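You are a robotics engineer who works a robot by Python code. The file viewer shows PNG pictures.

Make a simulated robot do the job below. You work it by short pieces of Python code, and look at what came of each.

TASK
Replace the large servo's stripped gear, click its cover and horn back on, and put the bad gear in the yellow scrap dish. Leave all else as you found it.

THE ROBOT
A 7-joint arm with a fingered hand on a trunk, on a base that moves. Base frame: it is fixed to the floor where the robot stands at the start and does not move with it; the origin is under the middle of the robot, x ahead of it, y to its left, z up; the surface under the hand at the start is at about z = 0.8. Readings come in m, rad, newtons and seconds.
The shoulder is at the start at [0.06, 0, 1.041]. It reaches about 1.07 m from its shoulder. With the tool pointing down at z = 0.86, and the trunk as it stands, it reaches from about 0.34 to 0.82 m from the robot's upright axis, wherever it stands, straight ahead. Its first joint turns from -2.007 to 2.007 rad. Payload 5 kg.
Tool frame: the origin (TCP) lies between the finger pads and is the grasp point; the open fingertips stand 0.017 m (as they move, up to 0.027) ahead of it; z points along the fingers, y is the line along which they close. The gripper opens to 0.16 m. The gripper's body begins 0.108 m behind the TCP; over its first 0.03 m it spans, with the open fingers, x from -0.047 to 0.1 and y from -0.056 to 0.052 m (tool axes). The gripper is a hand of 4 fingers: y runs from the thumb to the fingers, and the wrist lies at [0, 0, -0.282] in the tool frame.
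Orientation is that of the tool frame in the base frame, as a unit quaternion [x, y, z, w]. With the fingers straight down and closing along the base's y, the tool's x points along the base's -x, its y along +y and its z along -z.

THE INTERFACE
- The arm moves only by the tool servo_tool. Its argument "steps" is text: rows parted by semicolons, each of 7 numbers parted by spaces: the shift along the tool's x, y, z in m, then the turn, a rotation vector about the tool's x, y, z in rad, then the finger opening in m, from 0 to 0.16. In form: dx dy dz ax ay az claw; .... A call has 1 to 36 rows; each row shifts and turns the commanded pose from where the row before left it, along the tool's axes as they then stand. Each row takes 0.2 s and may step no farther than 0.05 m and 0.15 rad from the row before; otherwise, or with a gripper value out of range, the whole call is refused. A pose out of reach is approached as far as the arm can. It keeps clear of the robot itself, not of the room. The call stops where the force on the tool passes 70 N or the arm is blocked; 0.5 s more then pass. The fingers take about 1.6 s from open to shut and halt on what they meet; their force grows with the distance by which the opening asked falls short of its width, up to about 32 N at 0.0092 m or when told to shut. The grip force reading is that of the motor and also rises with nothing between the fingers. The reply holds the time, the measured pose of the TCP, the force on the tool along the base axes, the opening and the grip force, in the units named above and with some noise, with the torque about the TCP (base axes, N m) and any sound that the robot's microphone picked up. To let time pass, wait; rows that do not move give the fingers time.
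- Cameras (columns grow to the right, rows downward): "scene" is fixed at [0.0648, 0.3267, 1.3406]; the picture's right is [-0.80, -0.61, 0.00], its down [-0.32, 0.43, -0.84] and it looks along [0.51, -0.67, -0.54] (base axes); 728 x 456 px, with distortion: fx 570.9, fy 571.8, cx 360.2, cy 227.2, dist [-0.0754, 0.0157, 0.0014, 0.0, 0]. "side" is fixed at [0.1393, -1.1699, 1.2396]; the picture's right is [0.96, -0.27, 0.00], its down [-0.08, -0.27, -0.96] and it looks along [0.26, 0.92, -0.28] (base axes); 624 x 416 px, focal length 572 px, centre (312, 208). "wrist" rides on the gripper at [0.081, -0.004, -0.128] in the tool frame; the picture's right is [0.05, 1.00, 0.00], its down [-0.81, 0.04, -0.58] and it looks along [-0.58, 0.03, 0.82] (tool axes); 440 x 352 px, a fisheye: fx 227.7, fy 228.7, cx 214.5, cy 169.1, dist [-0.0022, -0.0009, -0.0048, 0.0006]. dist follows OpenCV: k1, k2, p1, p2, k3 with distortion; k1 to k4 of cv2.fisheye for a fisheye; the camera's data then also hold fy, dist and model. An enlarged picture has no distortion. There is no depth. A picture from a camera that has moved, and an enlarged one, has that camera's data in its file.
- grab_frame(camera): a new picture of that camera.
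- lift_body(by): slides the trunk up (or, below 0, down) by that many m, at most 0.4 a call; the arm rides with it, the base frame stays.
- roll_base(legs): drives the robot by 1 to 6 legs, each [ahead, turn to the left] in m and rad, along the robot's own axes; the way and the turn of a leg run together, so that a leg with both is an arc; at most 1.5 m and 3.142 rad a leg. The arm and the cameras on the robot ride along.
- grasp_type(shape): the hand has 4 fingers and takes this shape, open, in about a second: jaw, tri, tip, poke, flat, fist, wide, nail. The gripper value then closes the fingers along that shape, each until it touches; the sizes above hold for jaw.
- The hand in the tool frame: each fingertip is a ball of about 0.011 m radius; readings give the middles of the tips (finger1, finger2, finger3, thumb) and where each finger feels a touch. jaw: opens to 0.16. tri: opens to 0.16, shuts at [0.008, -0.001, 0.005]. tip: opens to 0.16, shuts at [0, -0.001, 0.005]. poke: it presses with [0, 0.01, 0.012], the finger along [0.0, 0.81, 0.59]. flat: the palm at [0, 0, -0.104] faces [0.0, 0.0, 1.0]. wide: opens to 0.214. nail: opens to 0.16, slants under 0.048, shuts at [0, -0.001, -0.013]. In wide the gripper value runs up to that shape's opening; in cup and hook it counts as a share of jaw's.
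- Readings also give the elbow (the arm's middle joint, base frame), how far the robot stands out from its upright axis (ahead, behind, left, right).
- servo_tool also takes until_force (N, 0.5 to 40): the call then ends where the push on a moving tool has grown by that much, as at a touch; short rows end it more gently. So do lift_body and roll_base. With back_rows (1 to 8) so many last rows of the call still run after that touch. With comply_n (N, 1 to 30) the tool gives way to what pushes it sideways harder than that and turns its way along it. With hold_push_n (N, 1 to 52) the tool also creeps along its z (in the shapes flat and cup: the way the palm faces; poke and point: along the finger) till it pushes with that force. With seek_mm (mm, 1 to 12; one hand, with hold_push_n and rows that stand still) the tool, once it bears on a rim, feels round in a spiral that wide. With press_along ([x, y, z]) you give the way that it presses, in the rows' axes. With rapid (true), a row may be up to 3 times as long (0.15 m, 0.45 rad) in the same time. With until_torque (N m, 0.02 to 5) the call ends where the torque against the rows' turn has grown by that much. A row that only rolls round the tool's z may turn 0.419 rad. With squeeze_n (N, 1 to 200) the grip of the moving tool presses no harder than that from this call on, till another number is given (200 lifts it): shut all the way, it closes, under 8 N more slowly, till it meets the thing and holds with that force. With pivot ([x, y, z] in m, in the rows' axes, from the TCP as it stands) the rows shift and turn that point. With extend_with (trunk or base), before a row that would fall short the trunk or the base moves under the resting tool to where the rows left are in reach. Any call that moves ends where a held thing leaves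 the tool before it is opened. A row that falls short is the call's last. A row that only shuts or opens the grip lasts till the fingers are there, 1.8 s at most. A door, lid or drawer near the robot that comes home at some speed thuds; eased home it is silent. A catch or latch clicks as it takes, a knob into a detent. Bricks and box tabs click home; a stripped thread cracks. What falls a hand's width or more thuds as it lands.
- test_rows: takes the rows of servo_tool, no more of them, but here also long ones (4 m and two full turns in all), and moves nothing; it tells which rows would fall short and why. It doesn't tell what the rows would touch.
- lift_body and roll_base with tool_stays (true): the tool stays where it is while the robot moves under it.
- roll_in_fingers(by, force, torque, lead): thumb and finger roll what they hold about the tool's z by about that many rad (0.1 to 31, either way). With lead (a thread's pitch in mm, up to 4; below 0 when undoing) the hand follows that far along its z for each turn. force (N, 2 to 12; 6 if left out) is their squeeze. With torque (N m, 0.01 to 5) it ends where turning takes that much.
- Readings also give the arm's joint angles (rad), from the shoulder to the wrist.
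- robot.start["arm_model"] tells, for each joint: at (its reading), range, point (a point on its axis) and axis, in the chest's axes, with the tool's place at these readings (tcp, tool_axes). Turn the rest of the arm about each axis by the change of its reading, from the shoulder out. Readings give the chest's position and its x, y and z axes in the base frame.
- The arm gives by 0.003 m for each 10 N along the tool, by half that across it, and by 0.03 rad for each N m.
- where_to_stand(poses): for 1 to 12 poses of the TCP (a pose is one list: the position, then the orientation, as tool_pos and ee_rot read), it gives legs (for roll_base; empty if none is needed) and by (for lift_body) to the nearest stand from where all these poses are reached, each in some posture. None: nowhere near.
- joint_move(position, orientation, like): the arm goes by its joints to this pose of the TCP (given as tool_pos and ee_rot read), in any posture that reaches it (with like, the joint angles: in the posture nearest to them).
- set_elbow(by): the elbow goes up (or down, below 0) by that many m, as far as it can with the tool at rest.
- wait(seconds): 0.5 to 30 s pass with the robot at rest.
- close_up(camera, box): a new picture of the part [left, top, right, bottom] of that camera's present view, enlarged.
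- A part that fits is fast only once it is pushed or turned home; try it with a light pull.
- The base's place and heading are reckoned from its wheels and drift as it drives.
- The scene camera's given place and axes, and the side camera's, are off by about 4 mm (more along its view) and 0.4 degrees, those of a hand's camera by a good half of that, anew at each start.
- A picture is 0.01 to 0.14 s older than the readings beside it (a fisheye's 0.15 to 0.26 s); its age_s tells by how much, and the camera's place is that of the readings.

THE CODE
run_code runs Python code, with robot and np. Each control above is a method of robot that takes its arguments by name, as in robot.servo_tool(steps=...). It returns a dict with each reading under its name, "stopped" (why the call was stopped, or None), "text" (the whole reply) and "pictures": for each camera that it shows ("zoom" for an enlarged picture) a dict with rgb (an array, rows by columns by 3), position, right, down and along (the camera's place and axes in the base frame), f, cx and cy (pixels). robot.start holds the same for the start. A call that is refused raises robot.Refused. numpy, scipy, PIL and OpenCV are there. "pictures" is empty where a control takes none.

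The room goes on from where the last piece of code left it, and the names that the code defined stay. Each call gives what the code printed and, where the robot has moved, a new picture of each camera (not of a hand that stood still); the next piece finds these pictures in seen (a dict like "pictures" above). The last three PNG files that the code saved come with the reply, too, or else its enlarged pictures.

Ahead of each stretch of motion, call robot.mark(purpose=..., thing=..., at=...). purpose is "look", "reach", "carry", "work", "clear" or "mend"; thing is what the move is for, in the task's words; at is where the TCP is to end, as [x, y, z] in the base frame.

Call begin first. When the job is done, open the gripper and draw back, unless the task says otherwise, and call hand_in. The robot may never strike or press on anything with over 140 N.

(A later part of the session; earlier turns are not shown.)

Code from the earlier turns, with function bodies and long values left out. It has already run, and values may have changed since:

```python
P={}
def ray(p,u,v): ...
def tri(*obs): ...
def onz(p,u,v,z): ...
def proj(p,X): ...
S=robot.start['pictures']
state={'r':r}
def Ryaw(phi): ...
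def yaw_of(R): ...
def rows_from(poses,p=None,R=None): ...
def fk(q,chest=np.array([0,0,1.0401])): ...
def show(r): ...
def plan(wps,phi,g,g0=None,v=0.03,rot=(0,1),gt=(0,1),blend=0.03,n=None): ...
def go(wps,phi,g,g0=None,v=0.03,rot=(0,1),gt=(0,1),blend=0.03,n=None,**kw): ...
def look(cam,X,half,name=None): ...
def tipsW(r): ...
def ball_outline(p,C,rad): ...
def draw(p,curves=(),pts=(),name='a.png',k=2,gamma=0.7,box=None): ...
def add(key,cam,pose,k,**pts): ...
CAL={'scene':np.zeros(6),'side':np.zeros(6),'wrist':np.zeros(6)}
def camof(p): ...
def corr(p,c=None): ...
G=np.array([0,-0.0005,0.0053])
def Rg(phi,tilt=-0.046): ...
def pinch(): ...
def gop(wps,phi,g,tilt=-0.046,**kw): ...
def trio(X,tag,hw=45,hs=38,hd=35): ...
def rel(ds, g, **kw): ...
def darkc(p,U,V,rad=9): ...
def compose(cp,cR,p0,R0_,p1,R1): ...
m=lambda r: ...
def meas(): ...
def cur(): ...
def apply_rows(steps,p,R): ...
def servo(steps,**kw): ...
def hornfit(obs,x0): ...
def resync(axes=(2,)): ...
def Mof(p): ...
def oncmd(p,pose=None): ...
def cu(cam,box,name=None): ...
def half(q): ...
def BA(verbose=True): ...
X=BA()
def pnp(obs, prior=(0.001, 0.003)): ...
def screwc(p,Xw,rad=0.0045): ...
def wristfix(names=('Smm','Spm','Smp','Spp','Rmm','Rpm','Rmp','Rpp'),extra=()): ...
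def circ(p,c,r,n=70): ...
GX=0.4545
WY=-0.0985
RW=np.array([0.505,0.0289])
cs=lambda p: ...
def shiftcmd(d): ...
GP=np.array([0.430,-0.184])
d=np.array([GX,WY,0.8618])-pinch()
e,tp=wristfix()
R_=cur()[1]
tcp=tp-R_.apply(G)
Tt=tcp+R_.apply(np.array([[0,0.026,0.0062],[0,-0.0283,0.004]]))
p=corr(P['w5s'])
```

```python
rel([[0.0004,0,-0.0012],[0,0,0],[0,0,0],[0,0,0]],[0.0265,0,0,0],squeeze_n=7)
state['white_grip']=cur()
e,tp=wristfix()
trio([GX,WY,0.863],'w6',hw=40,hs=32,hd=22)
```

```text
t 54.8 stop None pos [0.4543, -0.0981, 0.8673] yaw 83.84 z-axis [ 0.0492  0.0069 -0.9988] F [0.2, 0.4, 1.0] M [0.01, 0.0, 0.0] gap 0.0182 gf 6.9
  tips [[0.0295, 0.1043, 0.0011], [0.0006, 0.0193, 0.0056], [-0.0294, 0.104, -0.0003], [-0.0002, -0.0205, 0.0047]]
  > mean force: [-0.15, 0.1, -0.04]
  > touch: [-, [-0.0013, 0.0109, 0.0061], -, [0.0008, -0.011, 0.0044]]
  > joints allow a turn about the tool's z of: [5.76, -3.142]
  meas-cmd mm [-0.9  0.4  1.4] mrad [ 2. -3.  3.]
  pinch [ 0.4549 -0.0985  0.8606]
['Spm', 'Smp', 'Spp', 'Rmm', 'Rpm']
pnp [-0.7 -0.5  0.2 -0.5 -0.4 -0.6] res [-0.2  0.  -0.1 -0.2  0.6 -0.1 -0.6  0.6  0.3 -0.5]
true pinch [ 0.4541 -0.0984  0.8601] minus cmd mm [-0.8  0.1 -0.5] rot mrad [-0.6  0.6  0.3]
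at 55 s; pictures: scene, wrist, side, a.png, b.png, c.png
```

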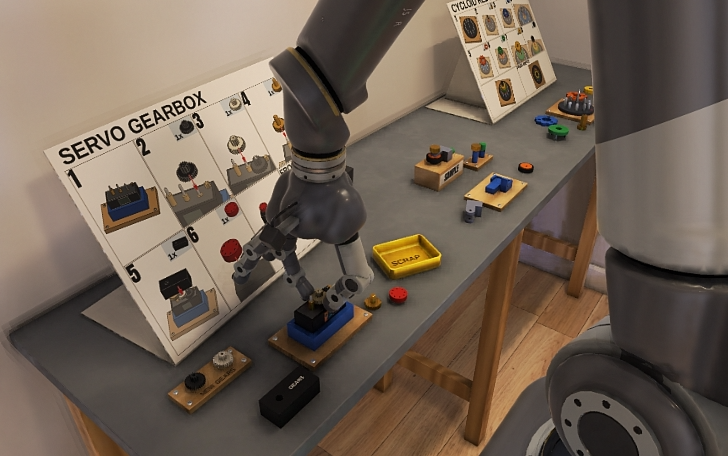

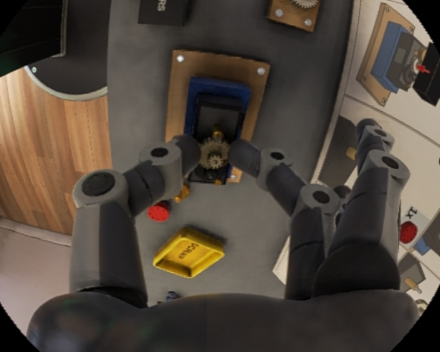

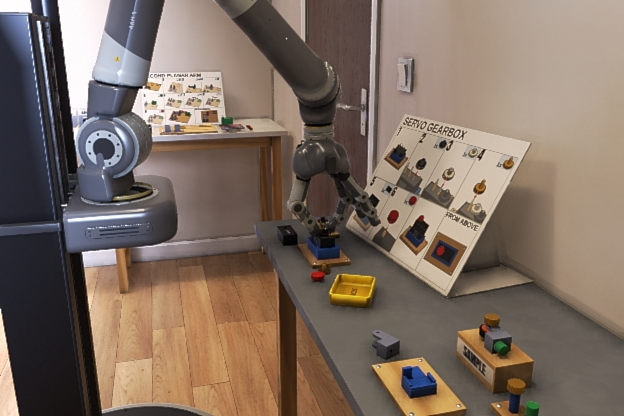

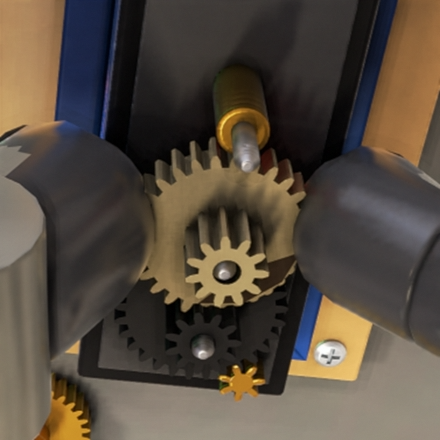

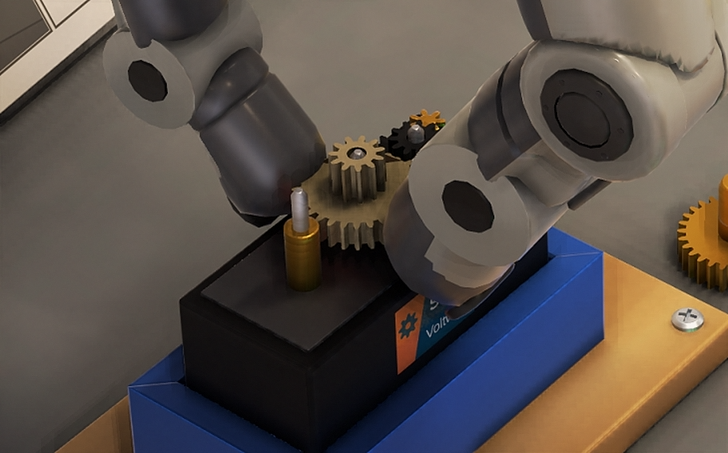

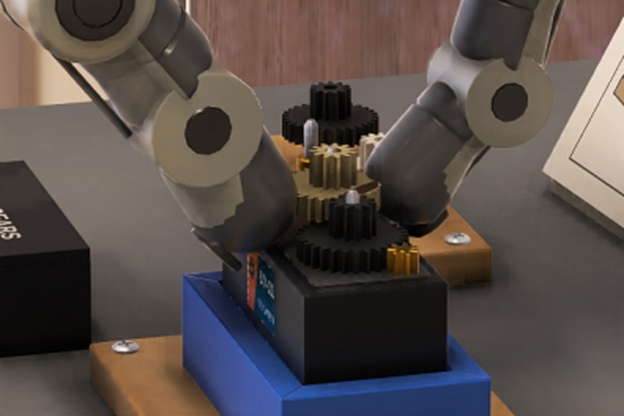

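```python
robot.mark(purpose='carry',thing='stripped white gear',at=[0.453,-0.305,0.828])
rel([[0,0,0.002]]*3+[[0,0,0.003]]*6,0,until_force=8)
P['w7s']=look('scene',[GX,-0.105,0.865],28);draw(P['w7s'],name='a.png',gamma=0.55)
P['dd']=look('side',[0.453,-0.305,0.81],30);P['ds']=look('scene',[0.453,-0.305,0.81],34)
f3=corr(P['f3']);dc=[onz(f3,*uv,0.82) for uv in [(140,172),(440,90),(582,222),(262,322)]];print(dc)
p=corr(P['dd']);draw(p,pts=[proj(p,c) for c in dc],name='b.png')
P['w7d']=look('side',[GX,-0.105,0.868],22);draw(P['w7d'],name='c.png',gamma=0.55)
```

```text
t 57.1 stop None pos [0.4542, -0.0979, 0.8905] yaw 83.84 z-axis [ 0.0492  0.0069 -0.9988] F [0.6, 0.0, 0.6] M [0.01, 0.0, 0.0] gap 0.0177 gf 6.4
  tips [[0.0301, 0.0993, 0.0027], [0.0006, 0.0193, 0.0056], [-0.0297, 0.0945, 0.004], [-0.0003, -0.0217, 0.0035]]
  > touch: [-, [-0.0008, 0.0102, 0.006], -, [0.0009, -0.0111, 0.0044]]
  > joints allow a turn about the tool's z of: [3.665, -2.443]
  meas-cmd mm [-1.   0.6  0.6] mrad [ 2. -3.  3.]
  pinch [ 0.4549 -0.0985  0.8846]
[array([ 0.5013, -0.2817,  0.82  ]), array([ 0.462 , -0.3575,  0.82  ]), array([ 0.4036, -0.3289,  0.82  ]), array([ 0.4424, -0.2492,  0.82  ])]
at 57 s; pictures: scene, wrist, side, a.png, b.png, c.png
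```

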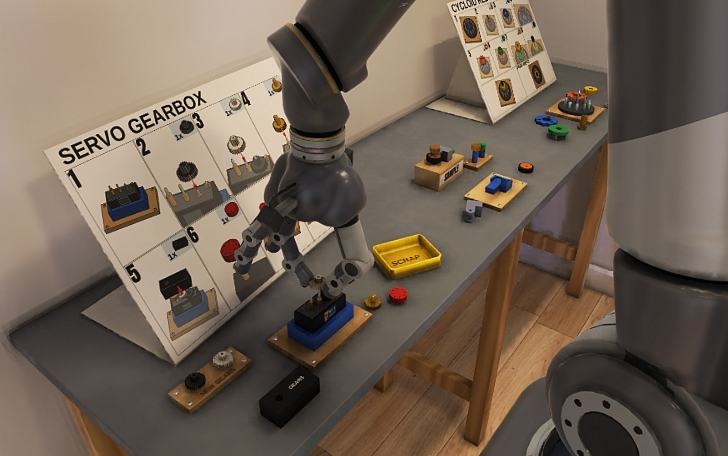

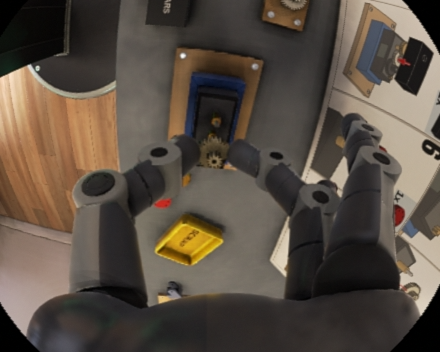

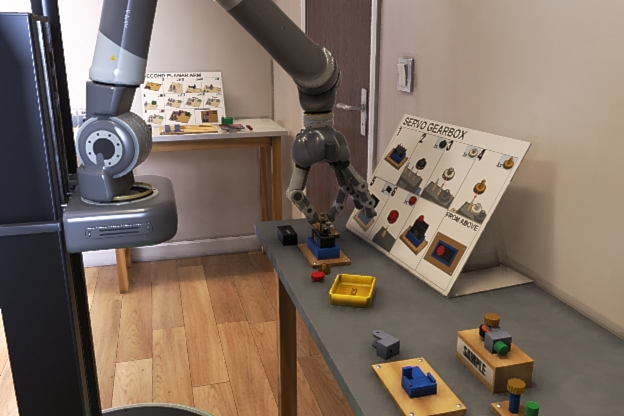

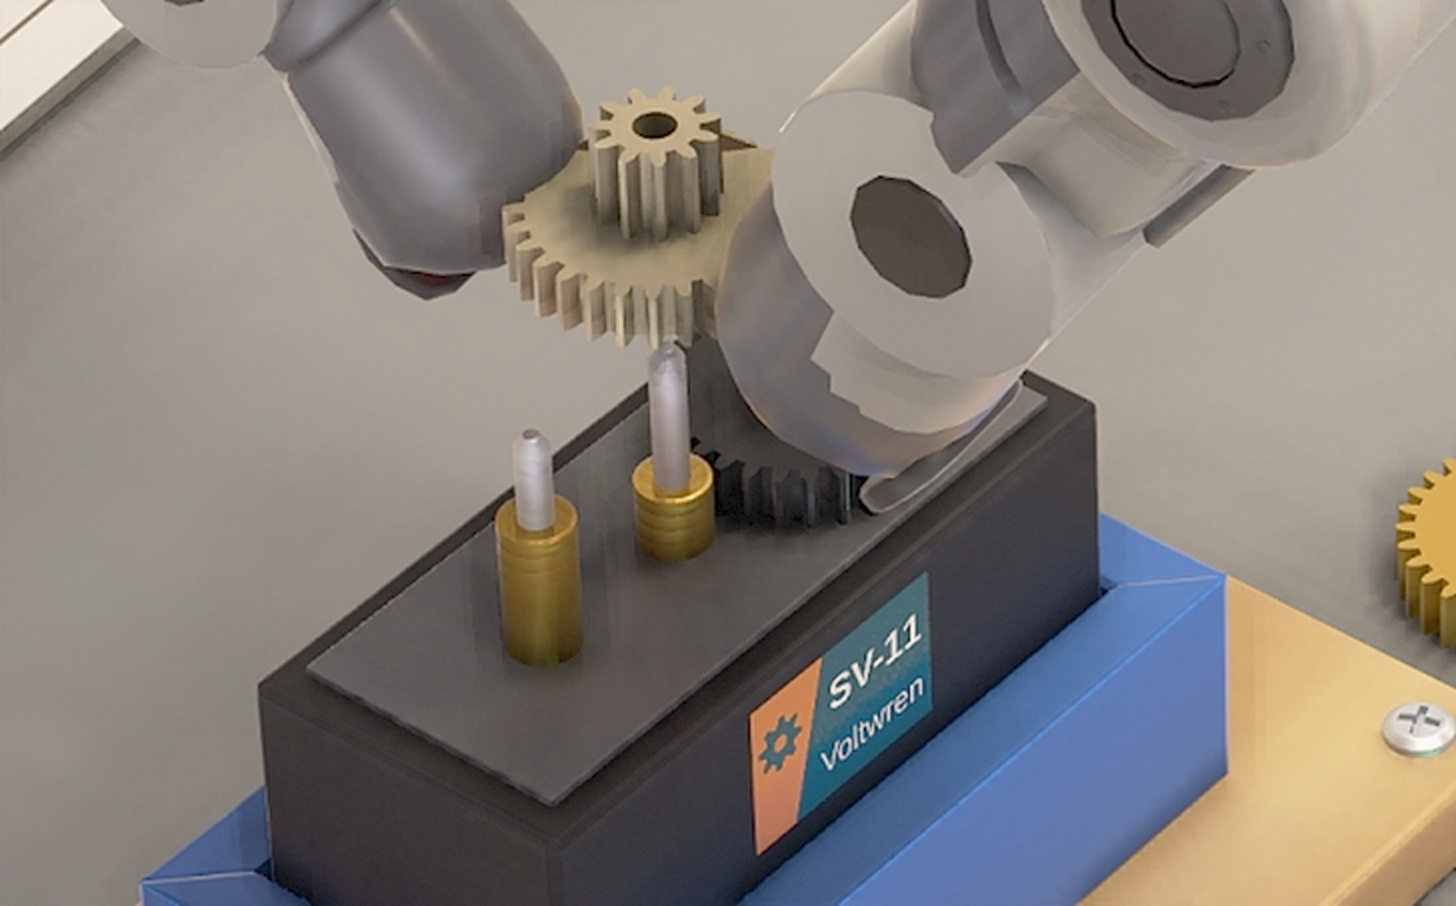

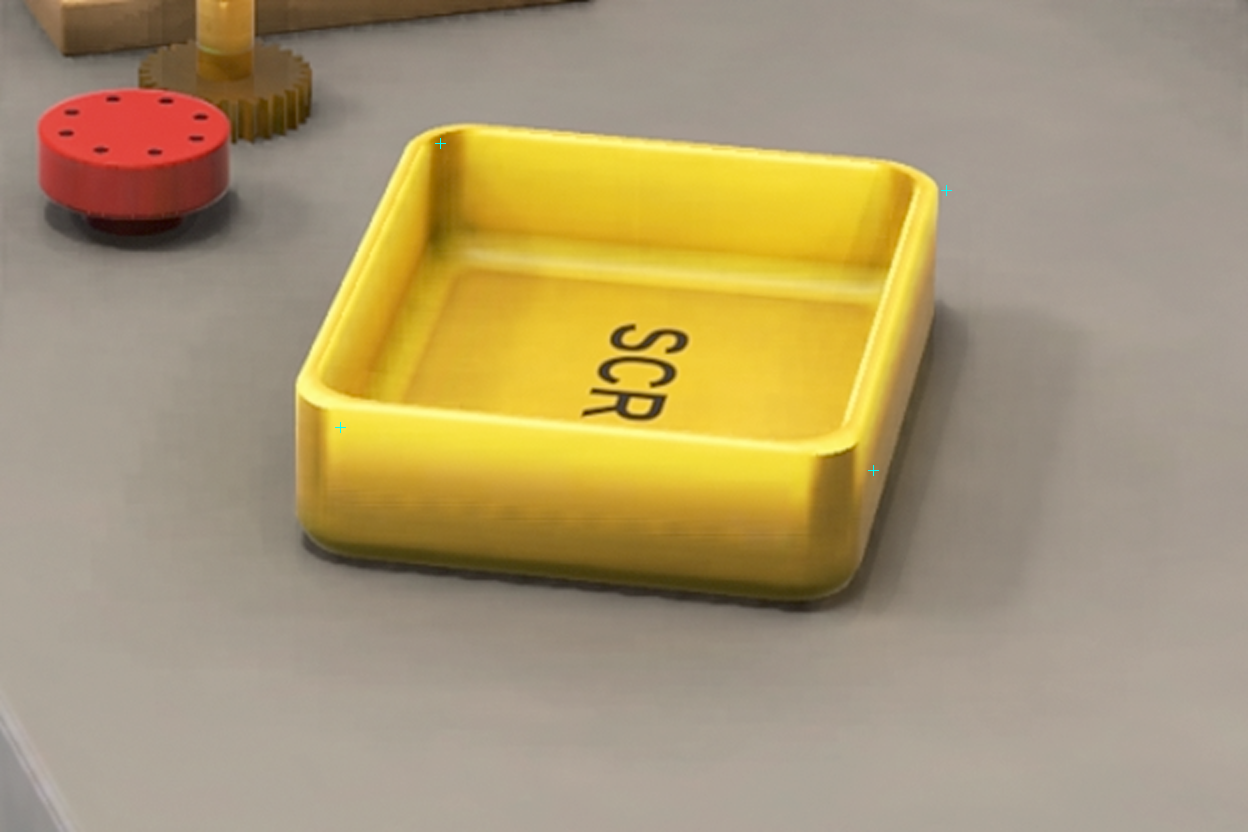

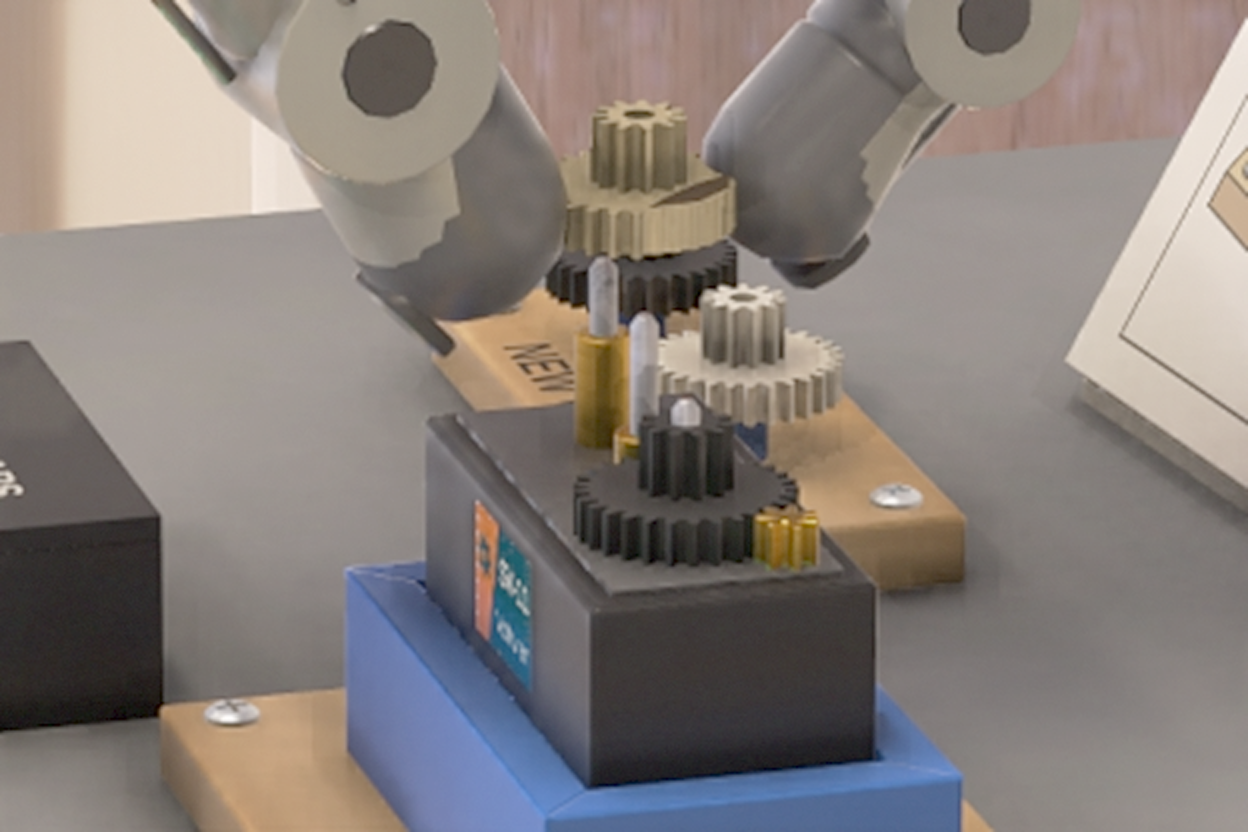

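```python
DP=np.array([0.451,-0.302])
gop([[0.454,-0.12,0.897],[0.451,-0.285,0.89],[*DP,0.85],[*DP,0.828]],30,0,tilt=-0.046,v=0.028,rot=(0.1,0.8),blend=0.025)
r=rel([[0,0,-0.002]]*4,0,until_force=1.8)
trio([*DP,0.82],'d1',hw=70,hs=45,hd=36)
```

```text
t 60.0 stop None pos [0.4504, -0.3021, 0.8368] yaw 30.26 z-axis [ 0.0264  0.0364 -0.999 ] F [0.3, 0.6, -1.1] M [0.02, -0.01, 0.0] gap 0.0177 gf 6.6
  tips [[0.0301, 0.0993, 0.0027], [0.0006, 0.0193, 0.0056], [-0.0297, 0.0945, 0.004], [-0.0003, -0.0217, 0.0035]]
  > touch: [-, [-0.0011, 0.0098, 0.0067], -, [0.0005, -0.0109, 0.0038]]
  > joints allow a turn about the tool's z of: [6.283, -1.571]
  meas-cmd mm [-0.7 -0.3  3.5] mrad [-3. -3. -5.]
  pinch [ 0.451 -0.302  0.828]
t 61.1 stop None pos [0.4514, -0.3012, 0.8273] yaw 30.26 z-axis [ 0.0264  0.0364 -0.999 ] F [-0.5, -0.4, 0.4] M [0.03, 0.0, -0.03] gap 0.0177 gf 6.7
  tips [[0.0301, 0.0993, 0.0027], [0.0006, 0.0193, 0.0056], [-0.0297, 0.0945, 0.004], [-0.0003, -0.0217, 0.0035]]
  > touch: [-, [-0.0011, 0.0101, 0.0063], -, [0.0005, -0.0107, 0.0039]]
  > joints allow a turn about the tool's z of: [6.283, -1.571]
  meas-cmd mm [0.3 0.6 2. ] mrad [-3. -3. -5.]
  pinch [ 0.451 -0.302  0.82 ]
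at 61 s; pictures: scene, wrist, side, a.png, b.png, c.png
```

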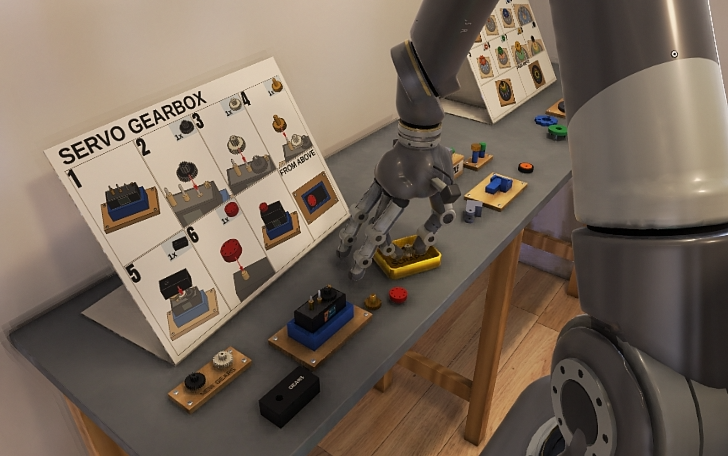

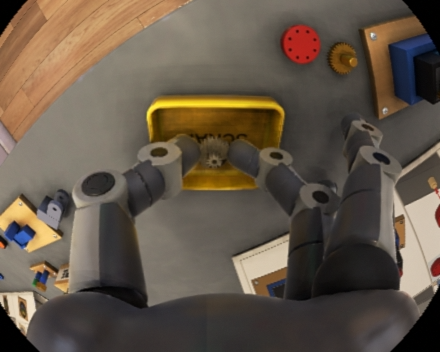

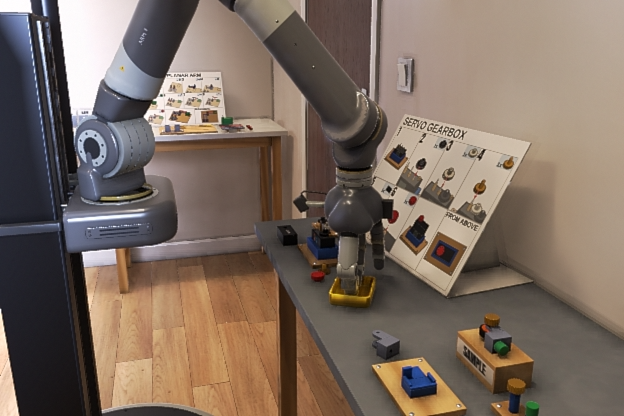

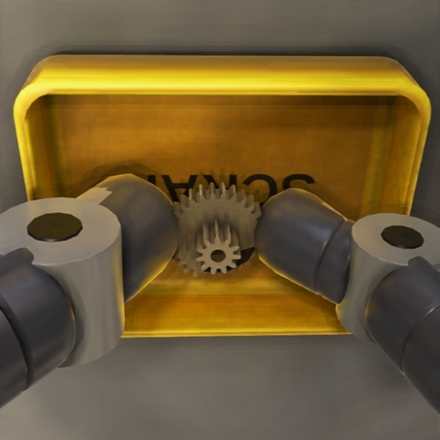

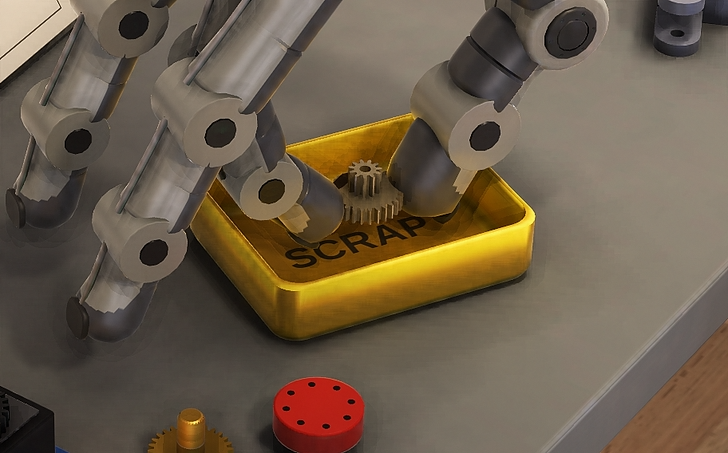

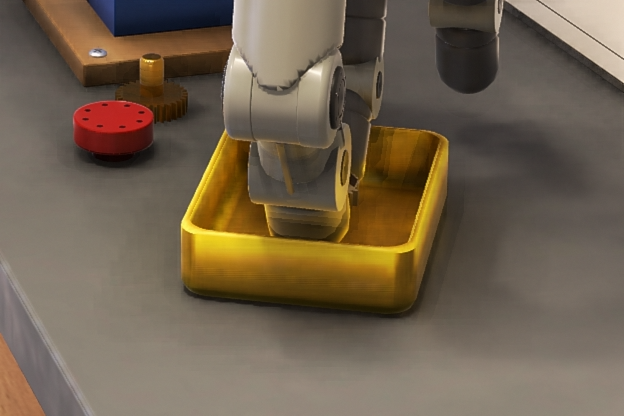

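```python
P['b1s']=look('scene',[GX,-0.105,0.86],22);draw(P['b1s'],name='a.png',gamma=0.45)
P['b1d']=look('side',[GX,-0.105,0.86],16)
Sc=corr(S['scene']);Sd=corr(S['side'])
CB=[tri((Sc,*a),(Sd,*b))[0] for a,b in (((175,365),(345,227)),((351,214),(447,298)),((273,57),(532,142)),((43,150),(404,114)))];print(CB)
p=corr(P['d1s']);tp_,tR_=cur()
def ontoolx(uv,x):
    o,d=ray(p,*uv);o=tR_.inv().apply(o-tp_);d=tR_.inv().apply(d);return (o+d*(x-o[0])/d[0]).round(4)
print(ontoolx((153,253),0.0425),ontoolx((220,133),0.0435),ontoolx((272,191),0.0125),ontoolx((485,135),0.0145),ontoolx((570,30),0.018))
def card_dist(Pw):
    a=CB[0];e1=CB[1]-a;e2=CB[3]-a
    s=np.clip(np.linalg.lstsq(np.c_[e1,e2],(Pw-a).T,rcond=None)[0].T,0,1)
    return np.linalg.norm(Pw-(a+s[:,:1]*e1+s[:,1:]*e2),axis=1)
def poly(pts):return np.concatenate([np.linspace(a,b,12) for a,b in zip(pts[:-1],pts[1:])])
for phi in (30,35,40,45,50,55):
    Q=Rg(phi);tcp=np.array([*RW,0.819])-Q.apply(G)
    sp=poly(np.array([[-0.03,0.1245,-0.015],[-0.03,0.113,-0.035],[-0.03,0.09,-0.06],[-0.03,0.045,-0.105]]))
    mid=poly(np.array([[0,0.027,0.006],[0,0.045,-0.012],[0,0.065,-0.045],[0,0.04,-0.105]]))
    ball=tcp+Q.apply([0,0.027,0.006])
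    print(phi,'spare-card',(card_dist(tcp+Q.apply(sp)).min()-0.014).round(4),'mid-card',(card_dist(tcp+Q.apply(mid)).min()-0.014).round(4),'ball-black',(np.linalg.norm(ball[:2]-X['Bn'][:2])-0.0122-0.011).round(4))
```

```text
[array([0.5586, 0.0644, 0.8029]), array([ 0.6047, -0.3579,  0.8046]), array([ 0.7542, -0.3401,  1.0673]), array([0.707 , 0.0814, 1.0666])]
[ 0.0425  0.0897 -0.0238] [ 0.0435  0.0715 -0.0613] [ 0.0125  0.0373 -0.0144] [ 0.0145 -0.034  -0.0206] [ 0.018  -0.0573 -0.0558]
30 spare-card 0.0202 mid-card 0.0299 ball-black 0.0014
35 spare-card 0.012 mid-card 0.0277 ball-black 0.0036
40 spare-card 0.0037 mid-card 0.0252 ball-black 0.0059
45 spare-card -0.0048 mid-card 0.0229 ball-black 0.0083
50 spare-card -0.0132 mid-card 0.0209 ball-black 0.0107
55 spare-card -0.0129 mid-card 0.0191 ball-black 0.0131
at 61 s; pictures: a.png
```

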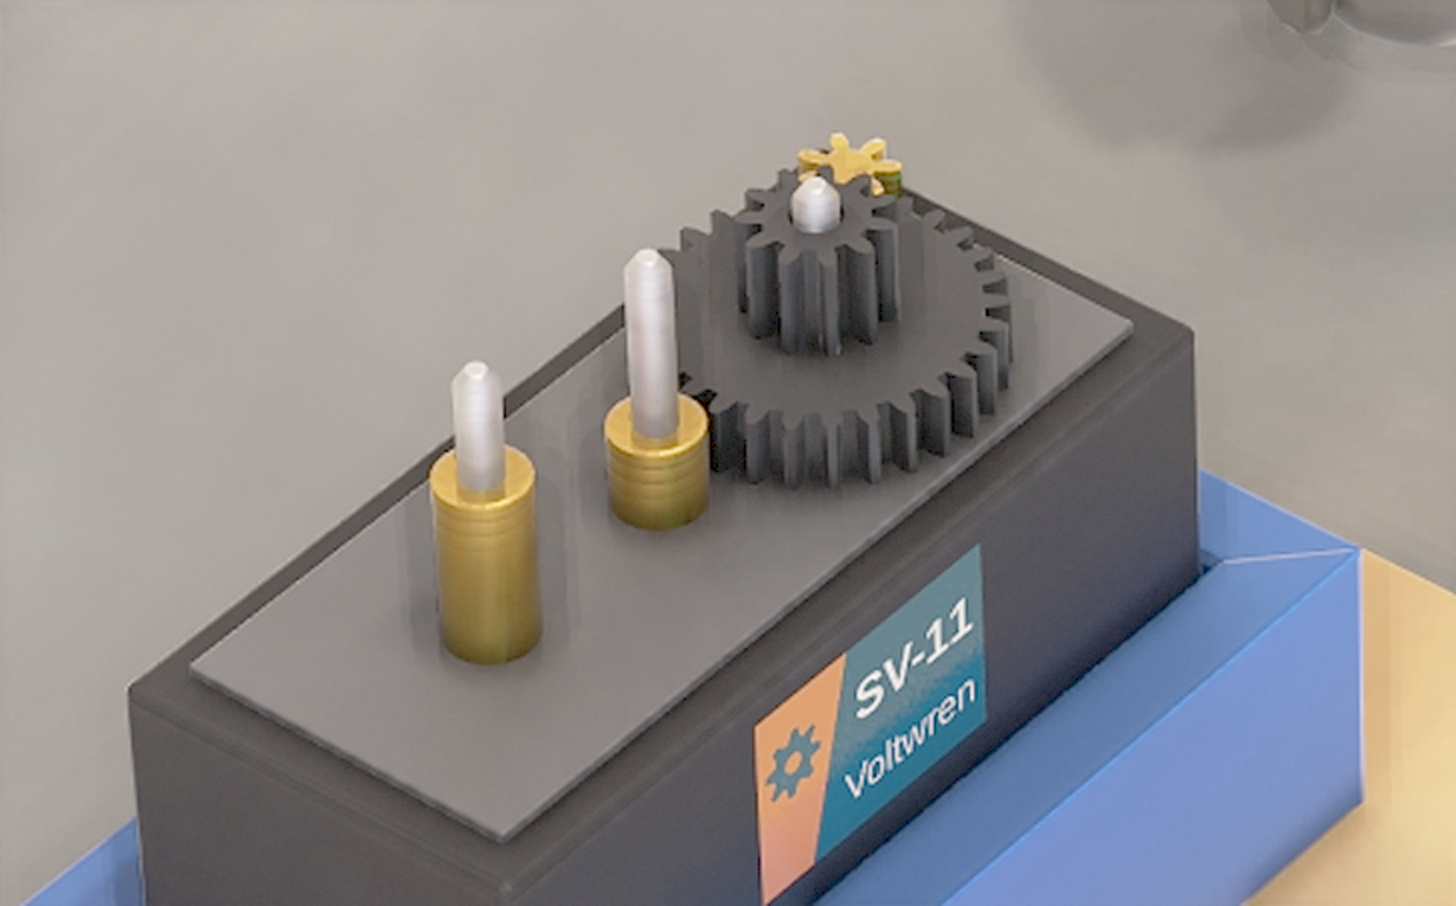

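```python
robot.mark(purpose='clear',thing='stripped white gear',at=[*DP,0.89])
rel([[0,0,0]]*3+[[0,0,0.002]],[0.021,0.025,0.029,0.029])
robot.mark(purpose='reach',thing='new white gear',at=[*RW,0.824])
Q=Rg(31)
poses=plan([np.array(w)-Q.apply(G) for w in ([*DP,0.905],[0.47,-0.10,0.915],[*RW,0.915],[*RW,0.842])],Q,0.029,v=0.035,blend=0.025)
servo(rows_from(poses+[poses[-1]]*2))
e,tp=wristfix()
trio([*RW,0.825],'r2',hw=60,hs=40,hd=36)
P['ds2']=look('scene',[*DP,0.81],34,'c.png')
```

```text
t 63.0 stop None pos [0.4499, -0.3028, 0.8289] yaw 30.26 z-axis [ 0.0283  0.0358 -0.999 ] F [0.2, 0.4, 0.7] M [0.02, 0.01, 0.01] gap 0.0289 gf 0.1
  tips [[0.03, 0.1246, -0.0143], [0.0004, 0.0251, 0.0054], [-0.0292, 0.1233, -0.0136], [-0.0005, -0.0267, 0.0043]]
  > joints allow a turn about the tool's z of: [6.283, -1.571]
  meas-cmd mm [-1.2 -1.   1.6] mrad [-4. -5. -5.]
  pinch [ 0.451 -0.302  0.822]
t 67.2 stop None pos [0.5025, 0.0284, 0.8469] yaw 30.74 z-axis [ 0.0227  0.0373 -0.999 ] F [0.6, 0.0, -0.3] M [-0.01, 0.01, 0.0] gap 0.0289 gf 0.0
  tips [[0.0301, 0.1245, -0.0146], [0.0004, 0.0251, 0.0054], [-0.0294, 0.1234, -0.0153], [-0.0005, -0.0267, 0.0043]]
  > mean force: [0.55, -0.25, -0.04]
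  > joints allow a turn about the tool's z of: [6.283, -2.443]
  meas-cmd mm [-2.7 -0.7 -0.4] mrad [-2.  1.  5.]
['Smm', 'Smp', 'Rpm', 'Rmp', 'Rpp']
pnp [-1.5 -2.1  2.   1.6 -0.7 -5.4] res [ 0.2  0.6 -0.1 -0.6  0.3 -0.1 -0.4 -0.2 -0.   0.4]
true pinch [0.5037 0.0279 0.8389] minus cmd mm [-1.4 -1.  -3.1] rot mrad [-2.6  3.   4.1]
at 67 s; pictures: scene, wrist, side, a.png, b.png, c.png
```

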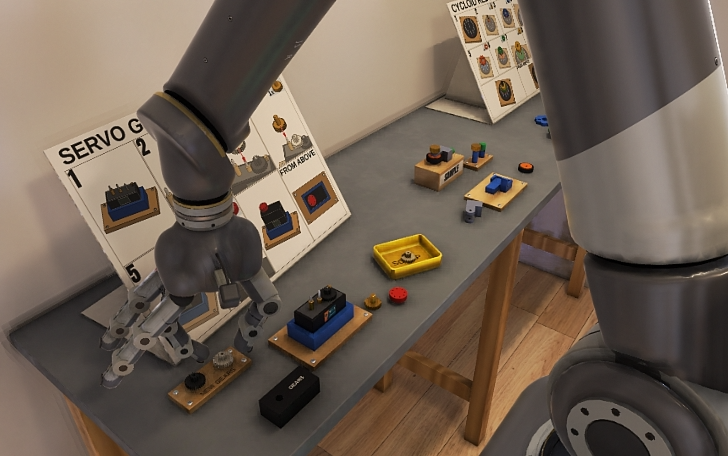

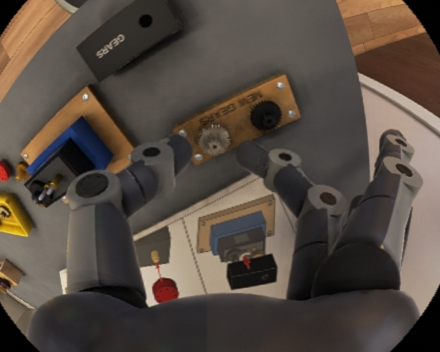

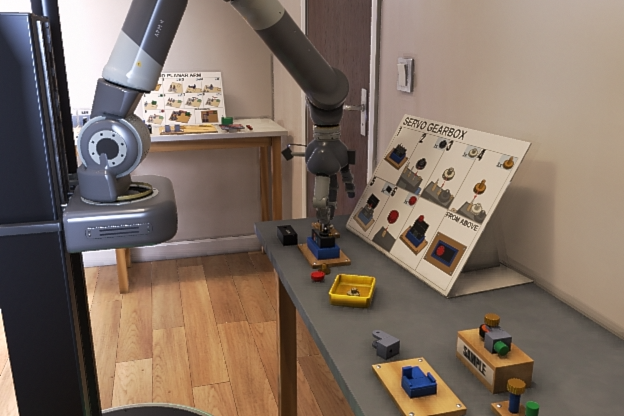

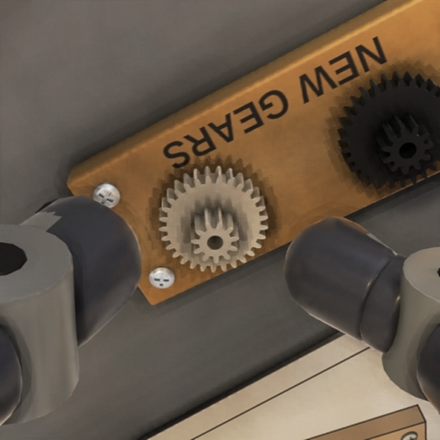

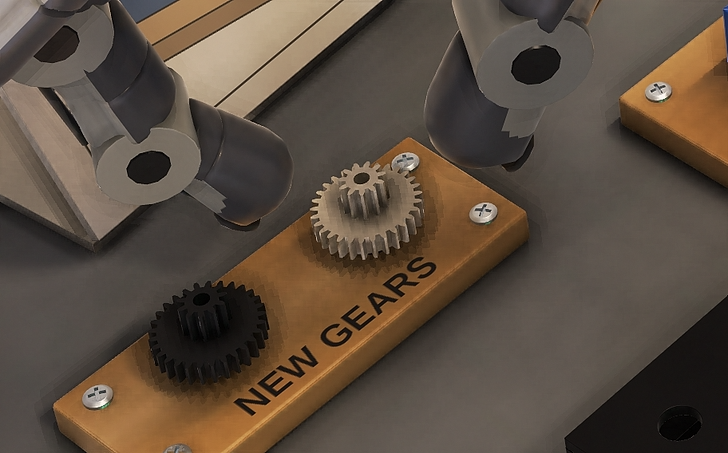

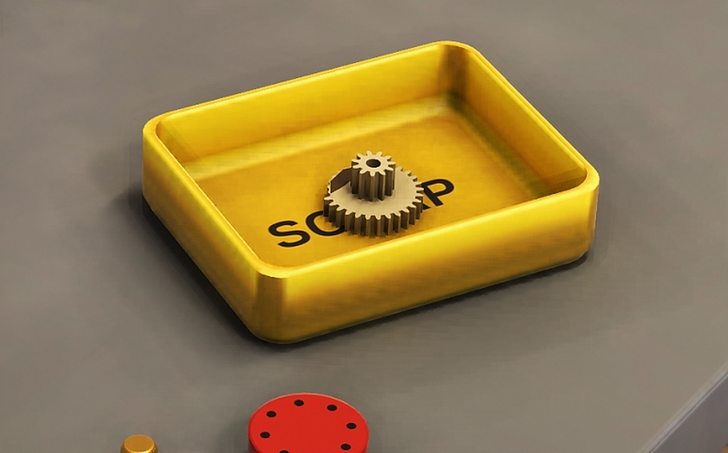

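```python
c=darkc(P['r2w'],215,241,9)
e,tp=wristfix(extra=[(P['r2w'],X['Wn'],c),(P['r2w'],X['Bn'],(407.5,150))])
shiftcmd(tp-pinch())
Q=Rg(31,0.0)
poses=plan([np.array([*RW,0.8255])-Q.apply(G)],Q,0.029,n=4)
servo(rows_from(poses+[poses[-1]]*2))
e,tp=wristfix()
trio([*RW,0.822],'r3',hw=50,hs=36,hd=30)
p=corr(P['r3w'],CAL['wrist']+e);print(proj(p,X['Wn']),proj(p,tp))
P['r3c']=look('scene',[0.58,0.08,0.85],45,'c.png')
```

```text
['Smm', 'Smp', 'Rpm', 'Rmp', 'Rpp']
pnp [-1.4 -2.   2.1  1.9 -1.  -5.6] res [ 0.3  0.5 -0.1 -0.7  0.1 -0.2 -0.5 -0.2 -0.2  0.3  0.3  0.8  0.4 -0.3]
true pinch [0.5037 0.0279 0.8389] minus cmd mm [-1.3 -1.  -3.1] rot mrad [-2.8  3.4  4. ]
t 68.5 stop None pos [0.506, 0.0302, 0.8343] yaw 30.96 z-axis [-9.0e-04  4.4e-03 -1.0e+00] F [0.0, 0.2, 0.3] M [0.02, -0.02, 0.01] gap 0.0289 gf 0.0
  tips [[0.0301, 0.1245, -0.0146], [0.0004, 0.0251, 0.0054], [-0.0294, 0.1234, -0.0153], [-0.0005, -0.0267, 0.0043]]
  > mean force: [-0.35, -0.07, -0.14]
  > joints allow a turn about the tool's z of: [6.109, -2.443]
  meas-cmd mm [0.7 0.9 3.5] mrad [4. 1. 1.]
['Smm', 'Smp', 'Spp', 'Rpm', 'Rmp', 'Rpp']
pnp [1.7 2.2 0.8 3.5 0.8 2. ] res [ 0.2  0.8 -0.4 -0.3  0.1 -0.1 -0.2 -0.9  0.1  0.6  0.3  0.3]
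true pinch [0.5074 0.0297 0.8258] minus cmd mm [2.4 0.8 0.3] rot mrad [ 3.2  2.2 -1.1]
[209.69497599 243.64296756] [220.89939253 242.73598028]
at 69 s; pictures: scene, wrist, side, a.png, b.png, c.png
```

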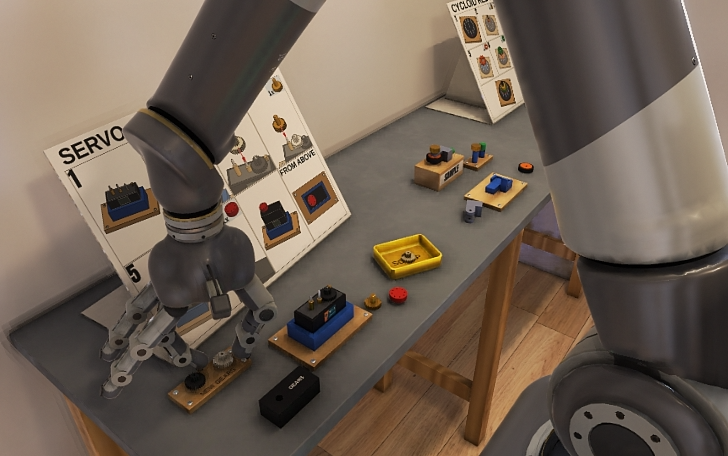

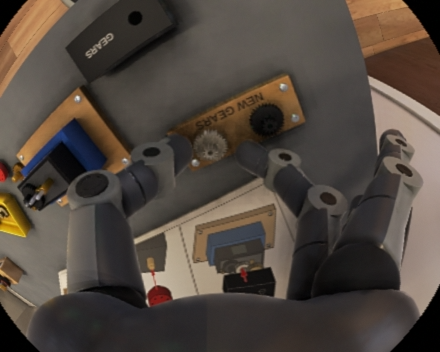

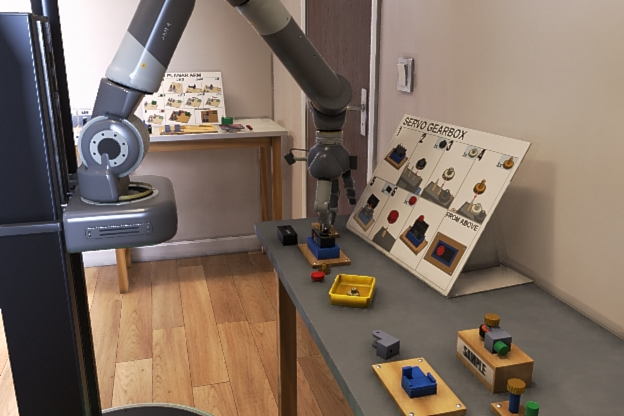

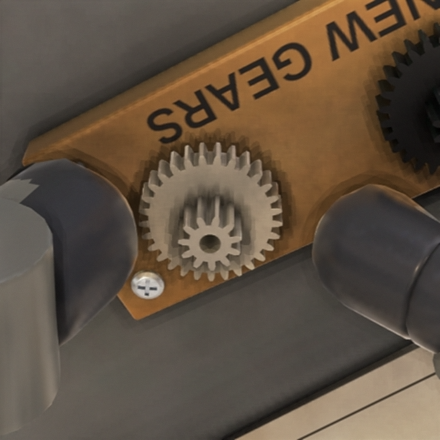

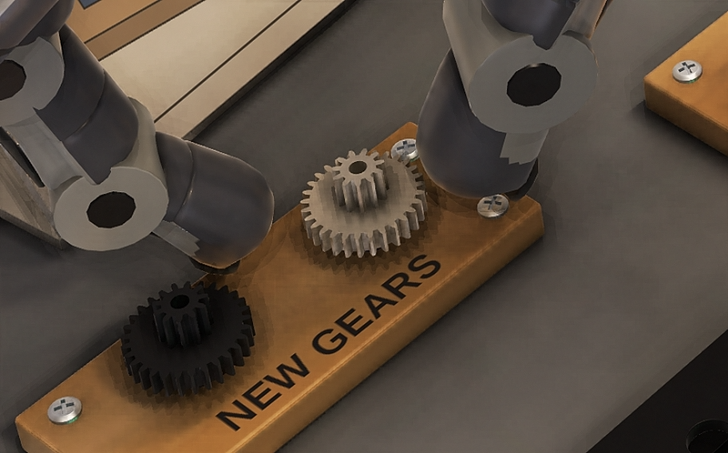

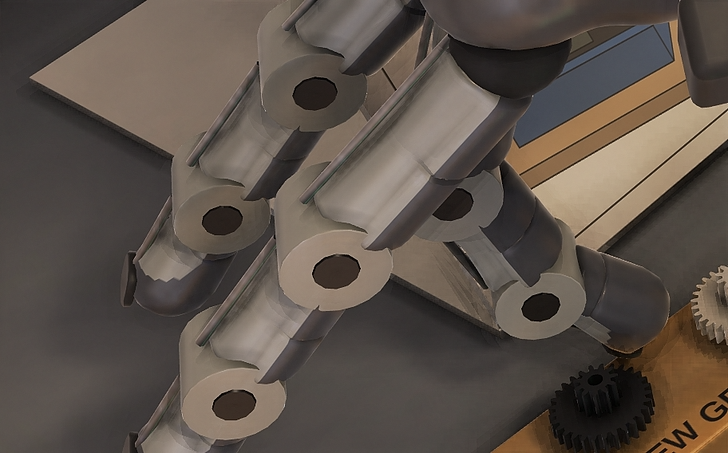

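```python
shiftcmd(tp-pinch())
d=np.array([*RW,0.8212])-pinch()
rel([d*0.4,d*0.35,d*0.25,[0,0,0],[0,0,0]],0.029)
e,tp=wristfix()
trio([*RW,0.822],'r4',hw=50,hs=36,hd=30)
p=corr(P['r4w'],CAL['wrist']+e);print(proj(p,X['Wn']),proj(p,tp))
print('offset in tool',(cur()[1].inv().apply(np.r_[RW,tp[2]]-tp)*1000).round(1))
```

```text
t 69.6 stop None pos [0.5029, 0.0294, 0.8293] yaw 31.21 z-axis [ 0.0011  0.0039 -1.    ] F [0.1, 0.7, -0.1] M [-0.01, 0.02, -0.01] gap 0.0289 gf 0.1
  tips [[0.0301, 0.1245, -0.0146], [0.0004, 0.0251, 0.0054], [-0.0294, 0.1234, -0.0153], [-0.0005, -0.0267, 0.0043]]
  > mean force: [0.25, 0.13, -0.34]
  > joints allow a turn about the tool's z of: [6.109, -2.443]
  meas-cmd mm [-2.4  0.1  2.8] mrad [ 4. -1. -4.]
  pinch [0.505  0.0289 0.8212]
['Smm', 'Smp', 'Rpm', 'Rmp', 'Rpp']
pnp [-1.5  0.3 -0.7  3.4  0.3  2.5] res [ 0.4  0.5 -0.5 -0.5  0.1 -0.3 -0.1  0.3  0.1  0.2]
true pinch [0.5038 0.028  0.8217] minus cmd mm [-1.2 -0.9  0.5] rot mrad [ 3.1  2.2 -1.8]
[215.78881082 256.01095896] [207.08478296 229.26757473]
offset in tool [-0.5  1.4  0. ]
at 70 s; pictures: scene, wrist, side, a.png, b.png, c.png
```

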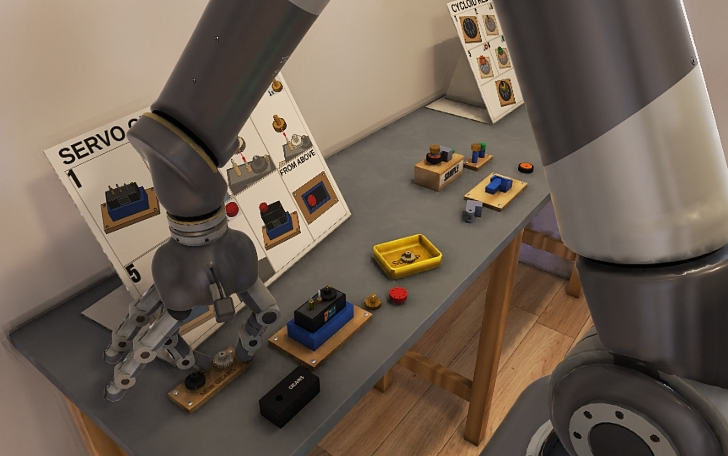

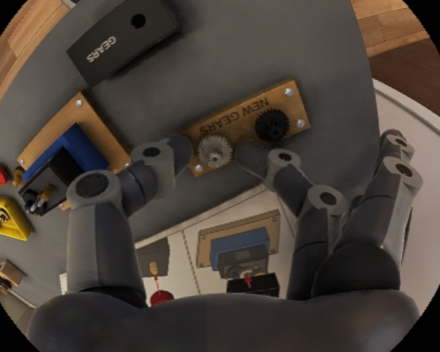

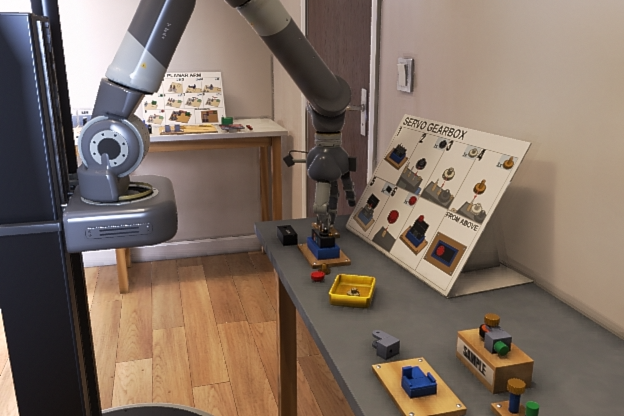

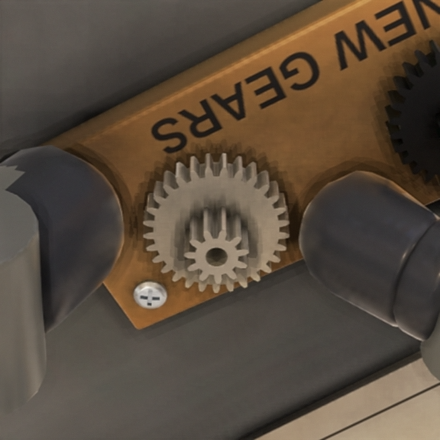

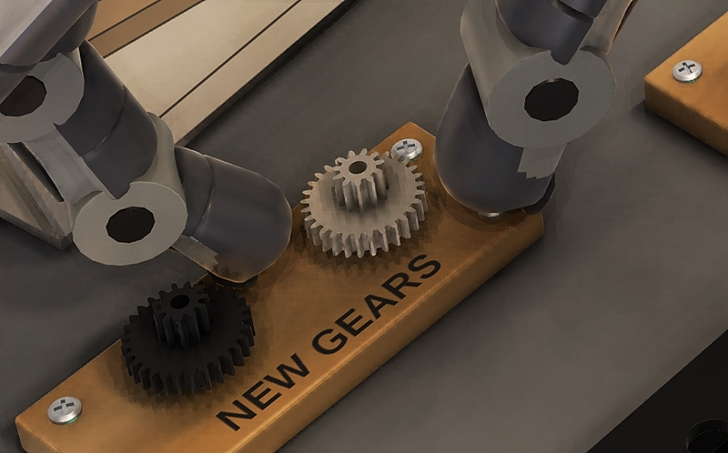

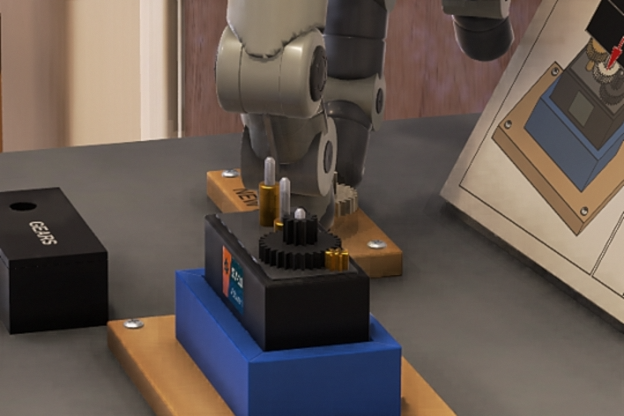

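```python
shiftcmd(tp-pinch())
rel([[0.0004,0.0004,-0.0015],[0,0,0],[0,0,0]],[0.0255]*3)
e,tp=wristfix()
print('offset in tool',(cur()[1].inv().apply(np.r_[RW,tp[2]]-tp)*1000).round(1))
trio([*RW,0.822],'r5',hw=50,hs=30,hd=30)
```

```text
t 70.5 stop None pos [0.5046, 0.0307, 0.8289] yaw 30.96 z-axis [-9.0e-04  4.4e-03 -1.0e+00] F [0.2, 0.1, 0.0] M [-0.03, 0.02, -0.03] gap 0.0255 gf 0.0
  tips [[0.0294, 0.1225, -0.0129], [0.0003, 0.0223, 0.0061], [-0.0294, 0.1234, -0.0153], [-0.0001, -0.0247, 0.0033]]
  > mean force: [-0.18, 0.26, -0.26]
  > joints allow a turn about the tool's z of: [6.109, -2.443]
  meas-cmd mm [0.1 1.9 3.4] mrad [4. 1. 1.]
  pinch [0.5042 0.0284 0.8202]
['Smm', 'Smp', 'Spp', 'Rpm', 'Rmp', 'Rpp']
pnp [ 1.3  1.3  0.1  3.6 -0.8  1. ] res [-0.  -0.4 -1.2 -1.1  2.3  1.9 -1.1 -1.1  0.   0.  -0.   0.4]
true pinch [0.5054 0.0291 0.8206] minus cmd mm [1.2 0.7 0.4] rot mrad [ 1.6  3.2 -1.3]
offset in tool [ 0.2 -0.3 -0. ]
at 71 s; pictures: scene, wrist, side, a.png, b.png, c.png
```

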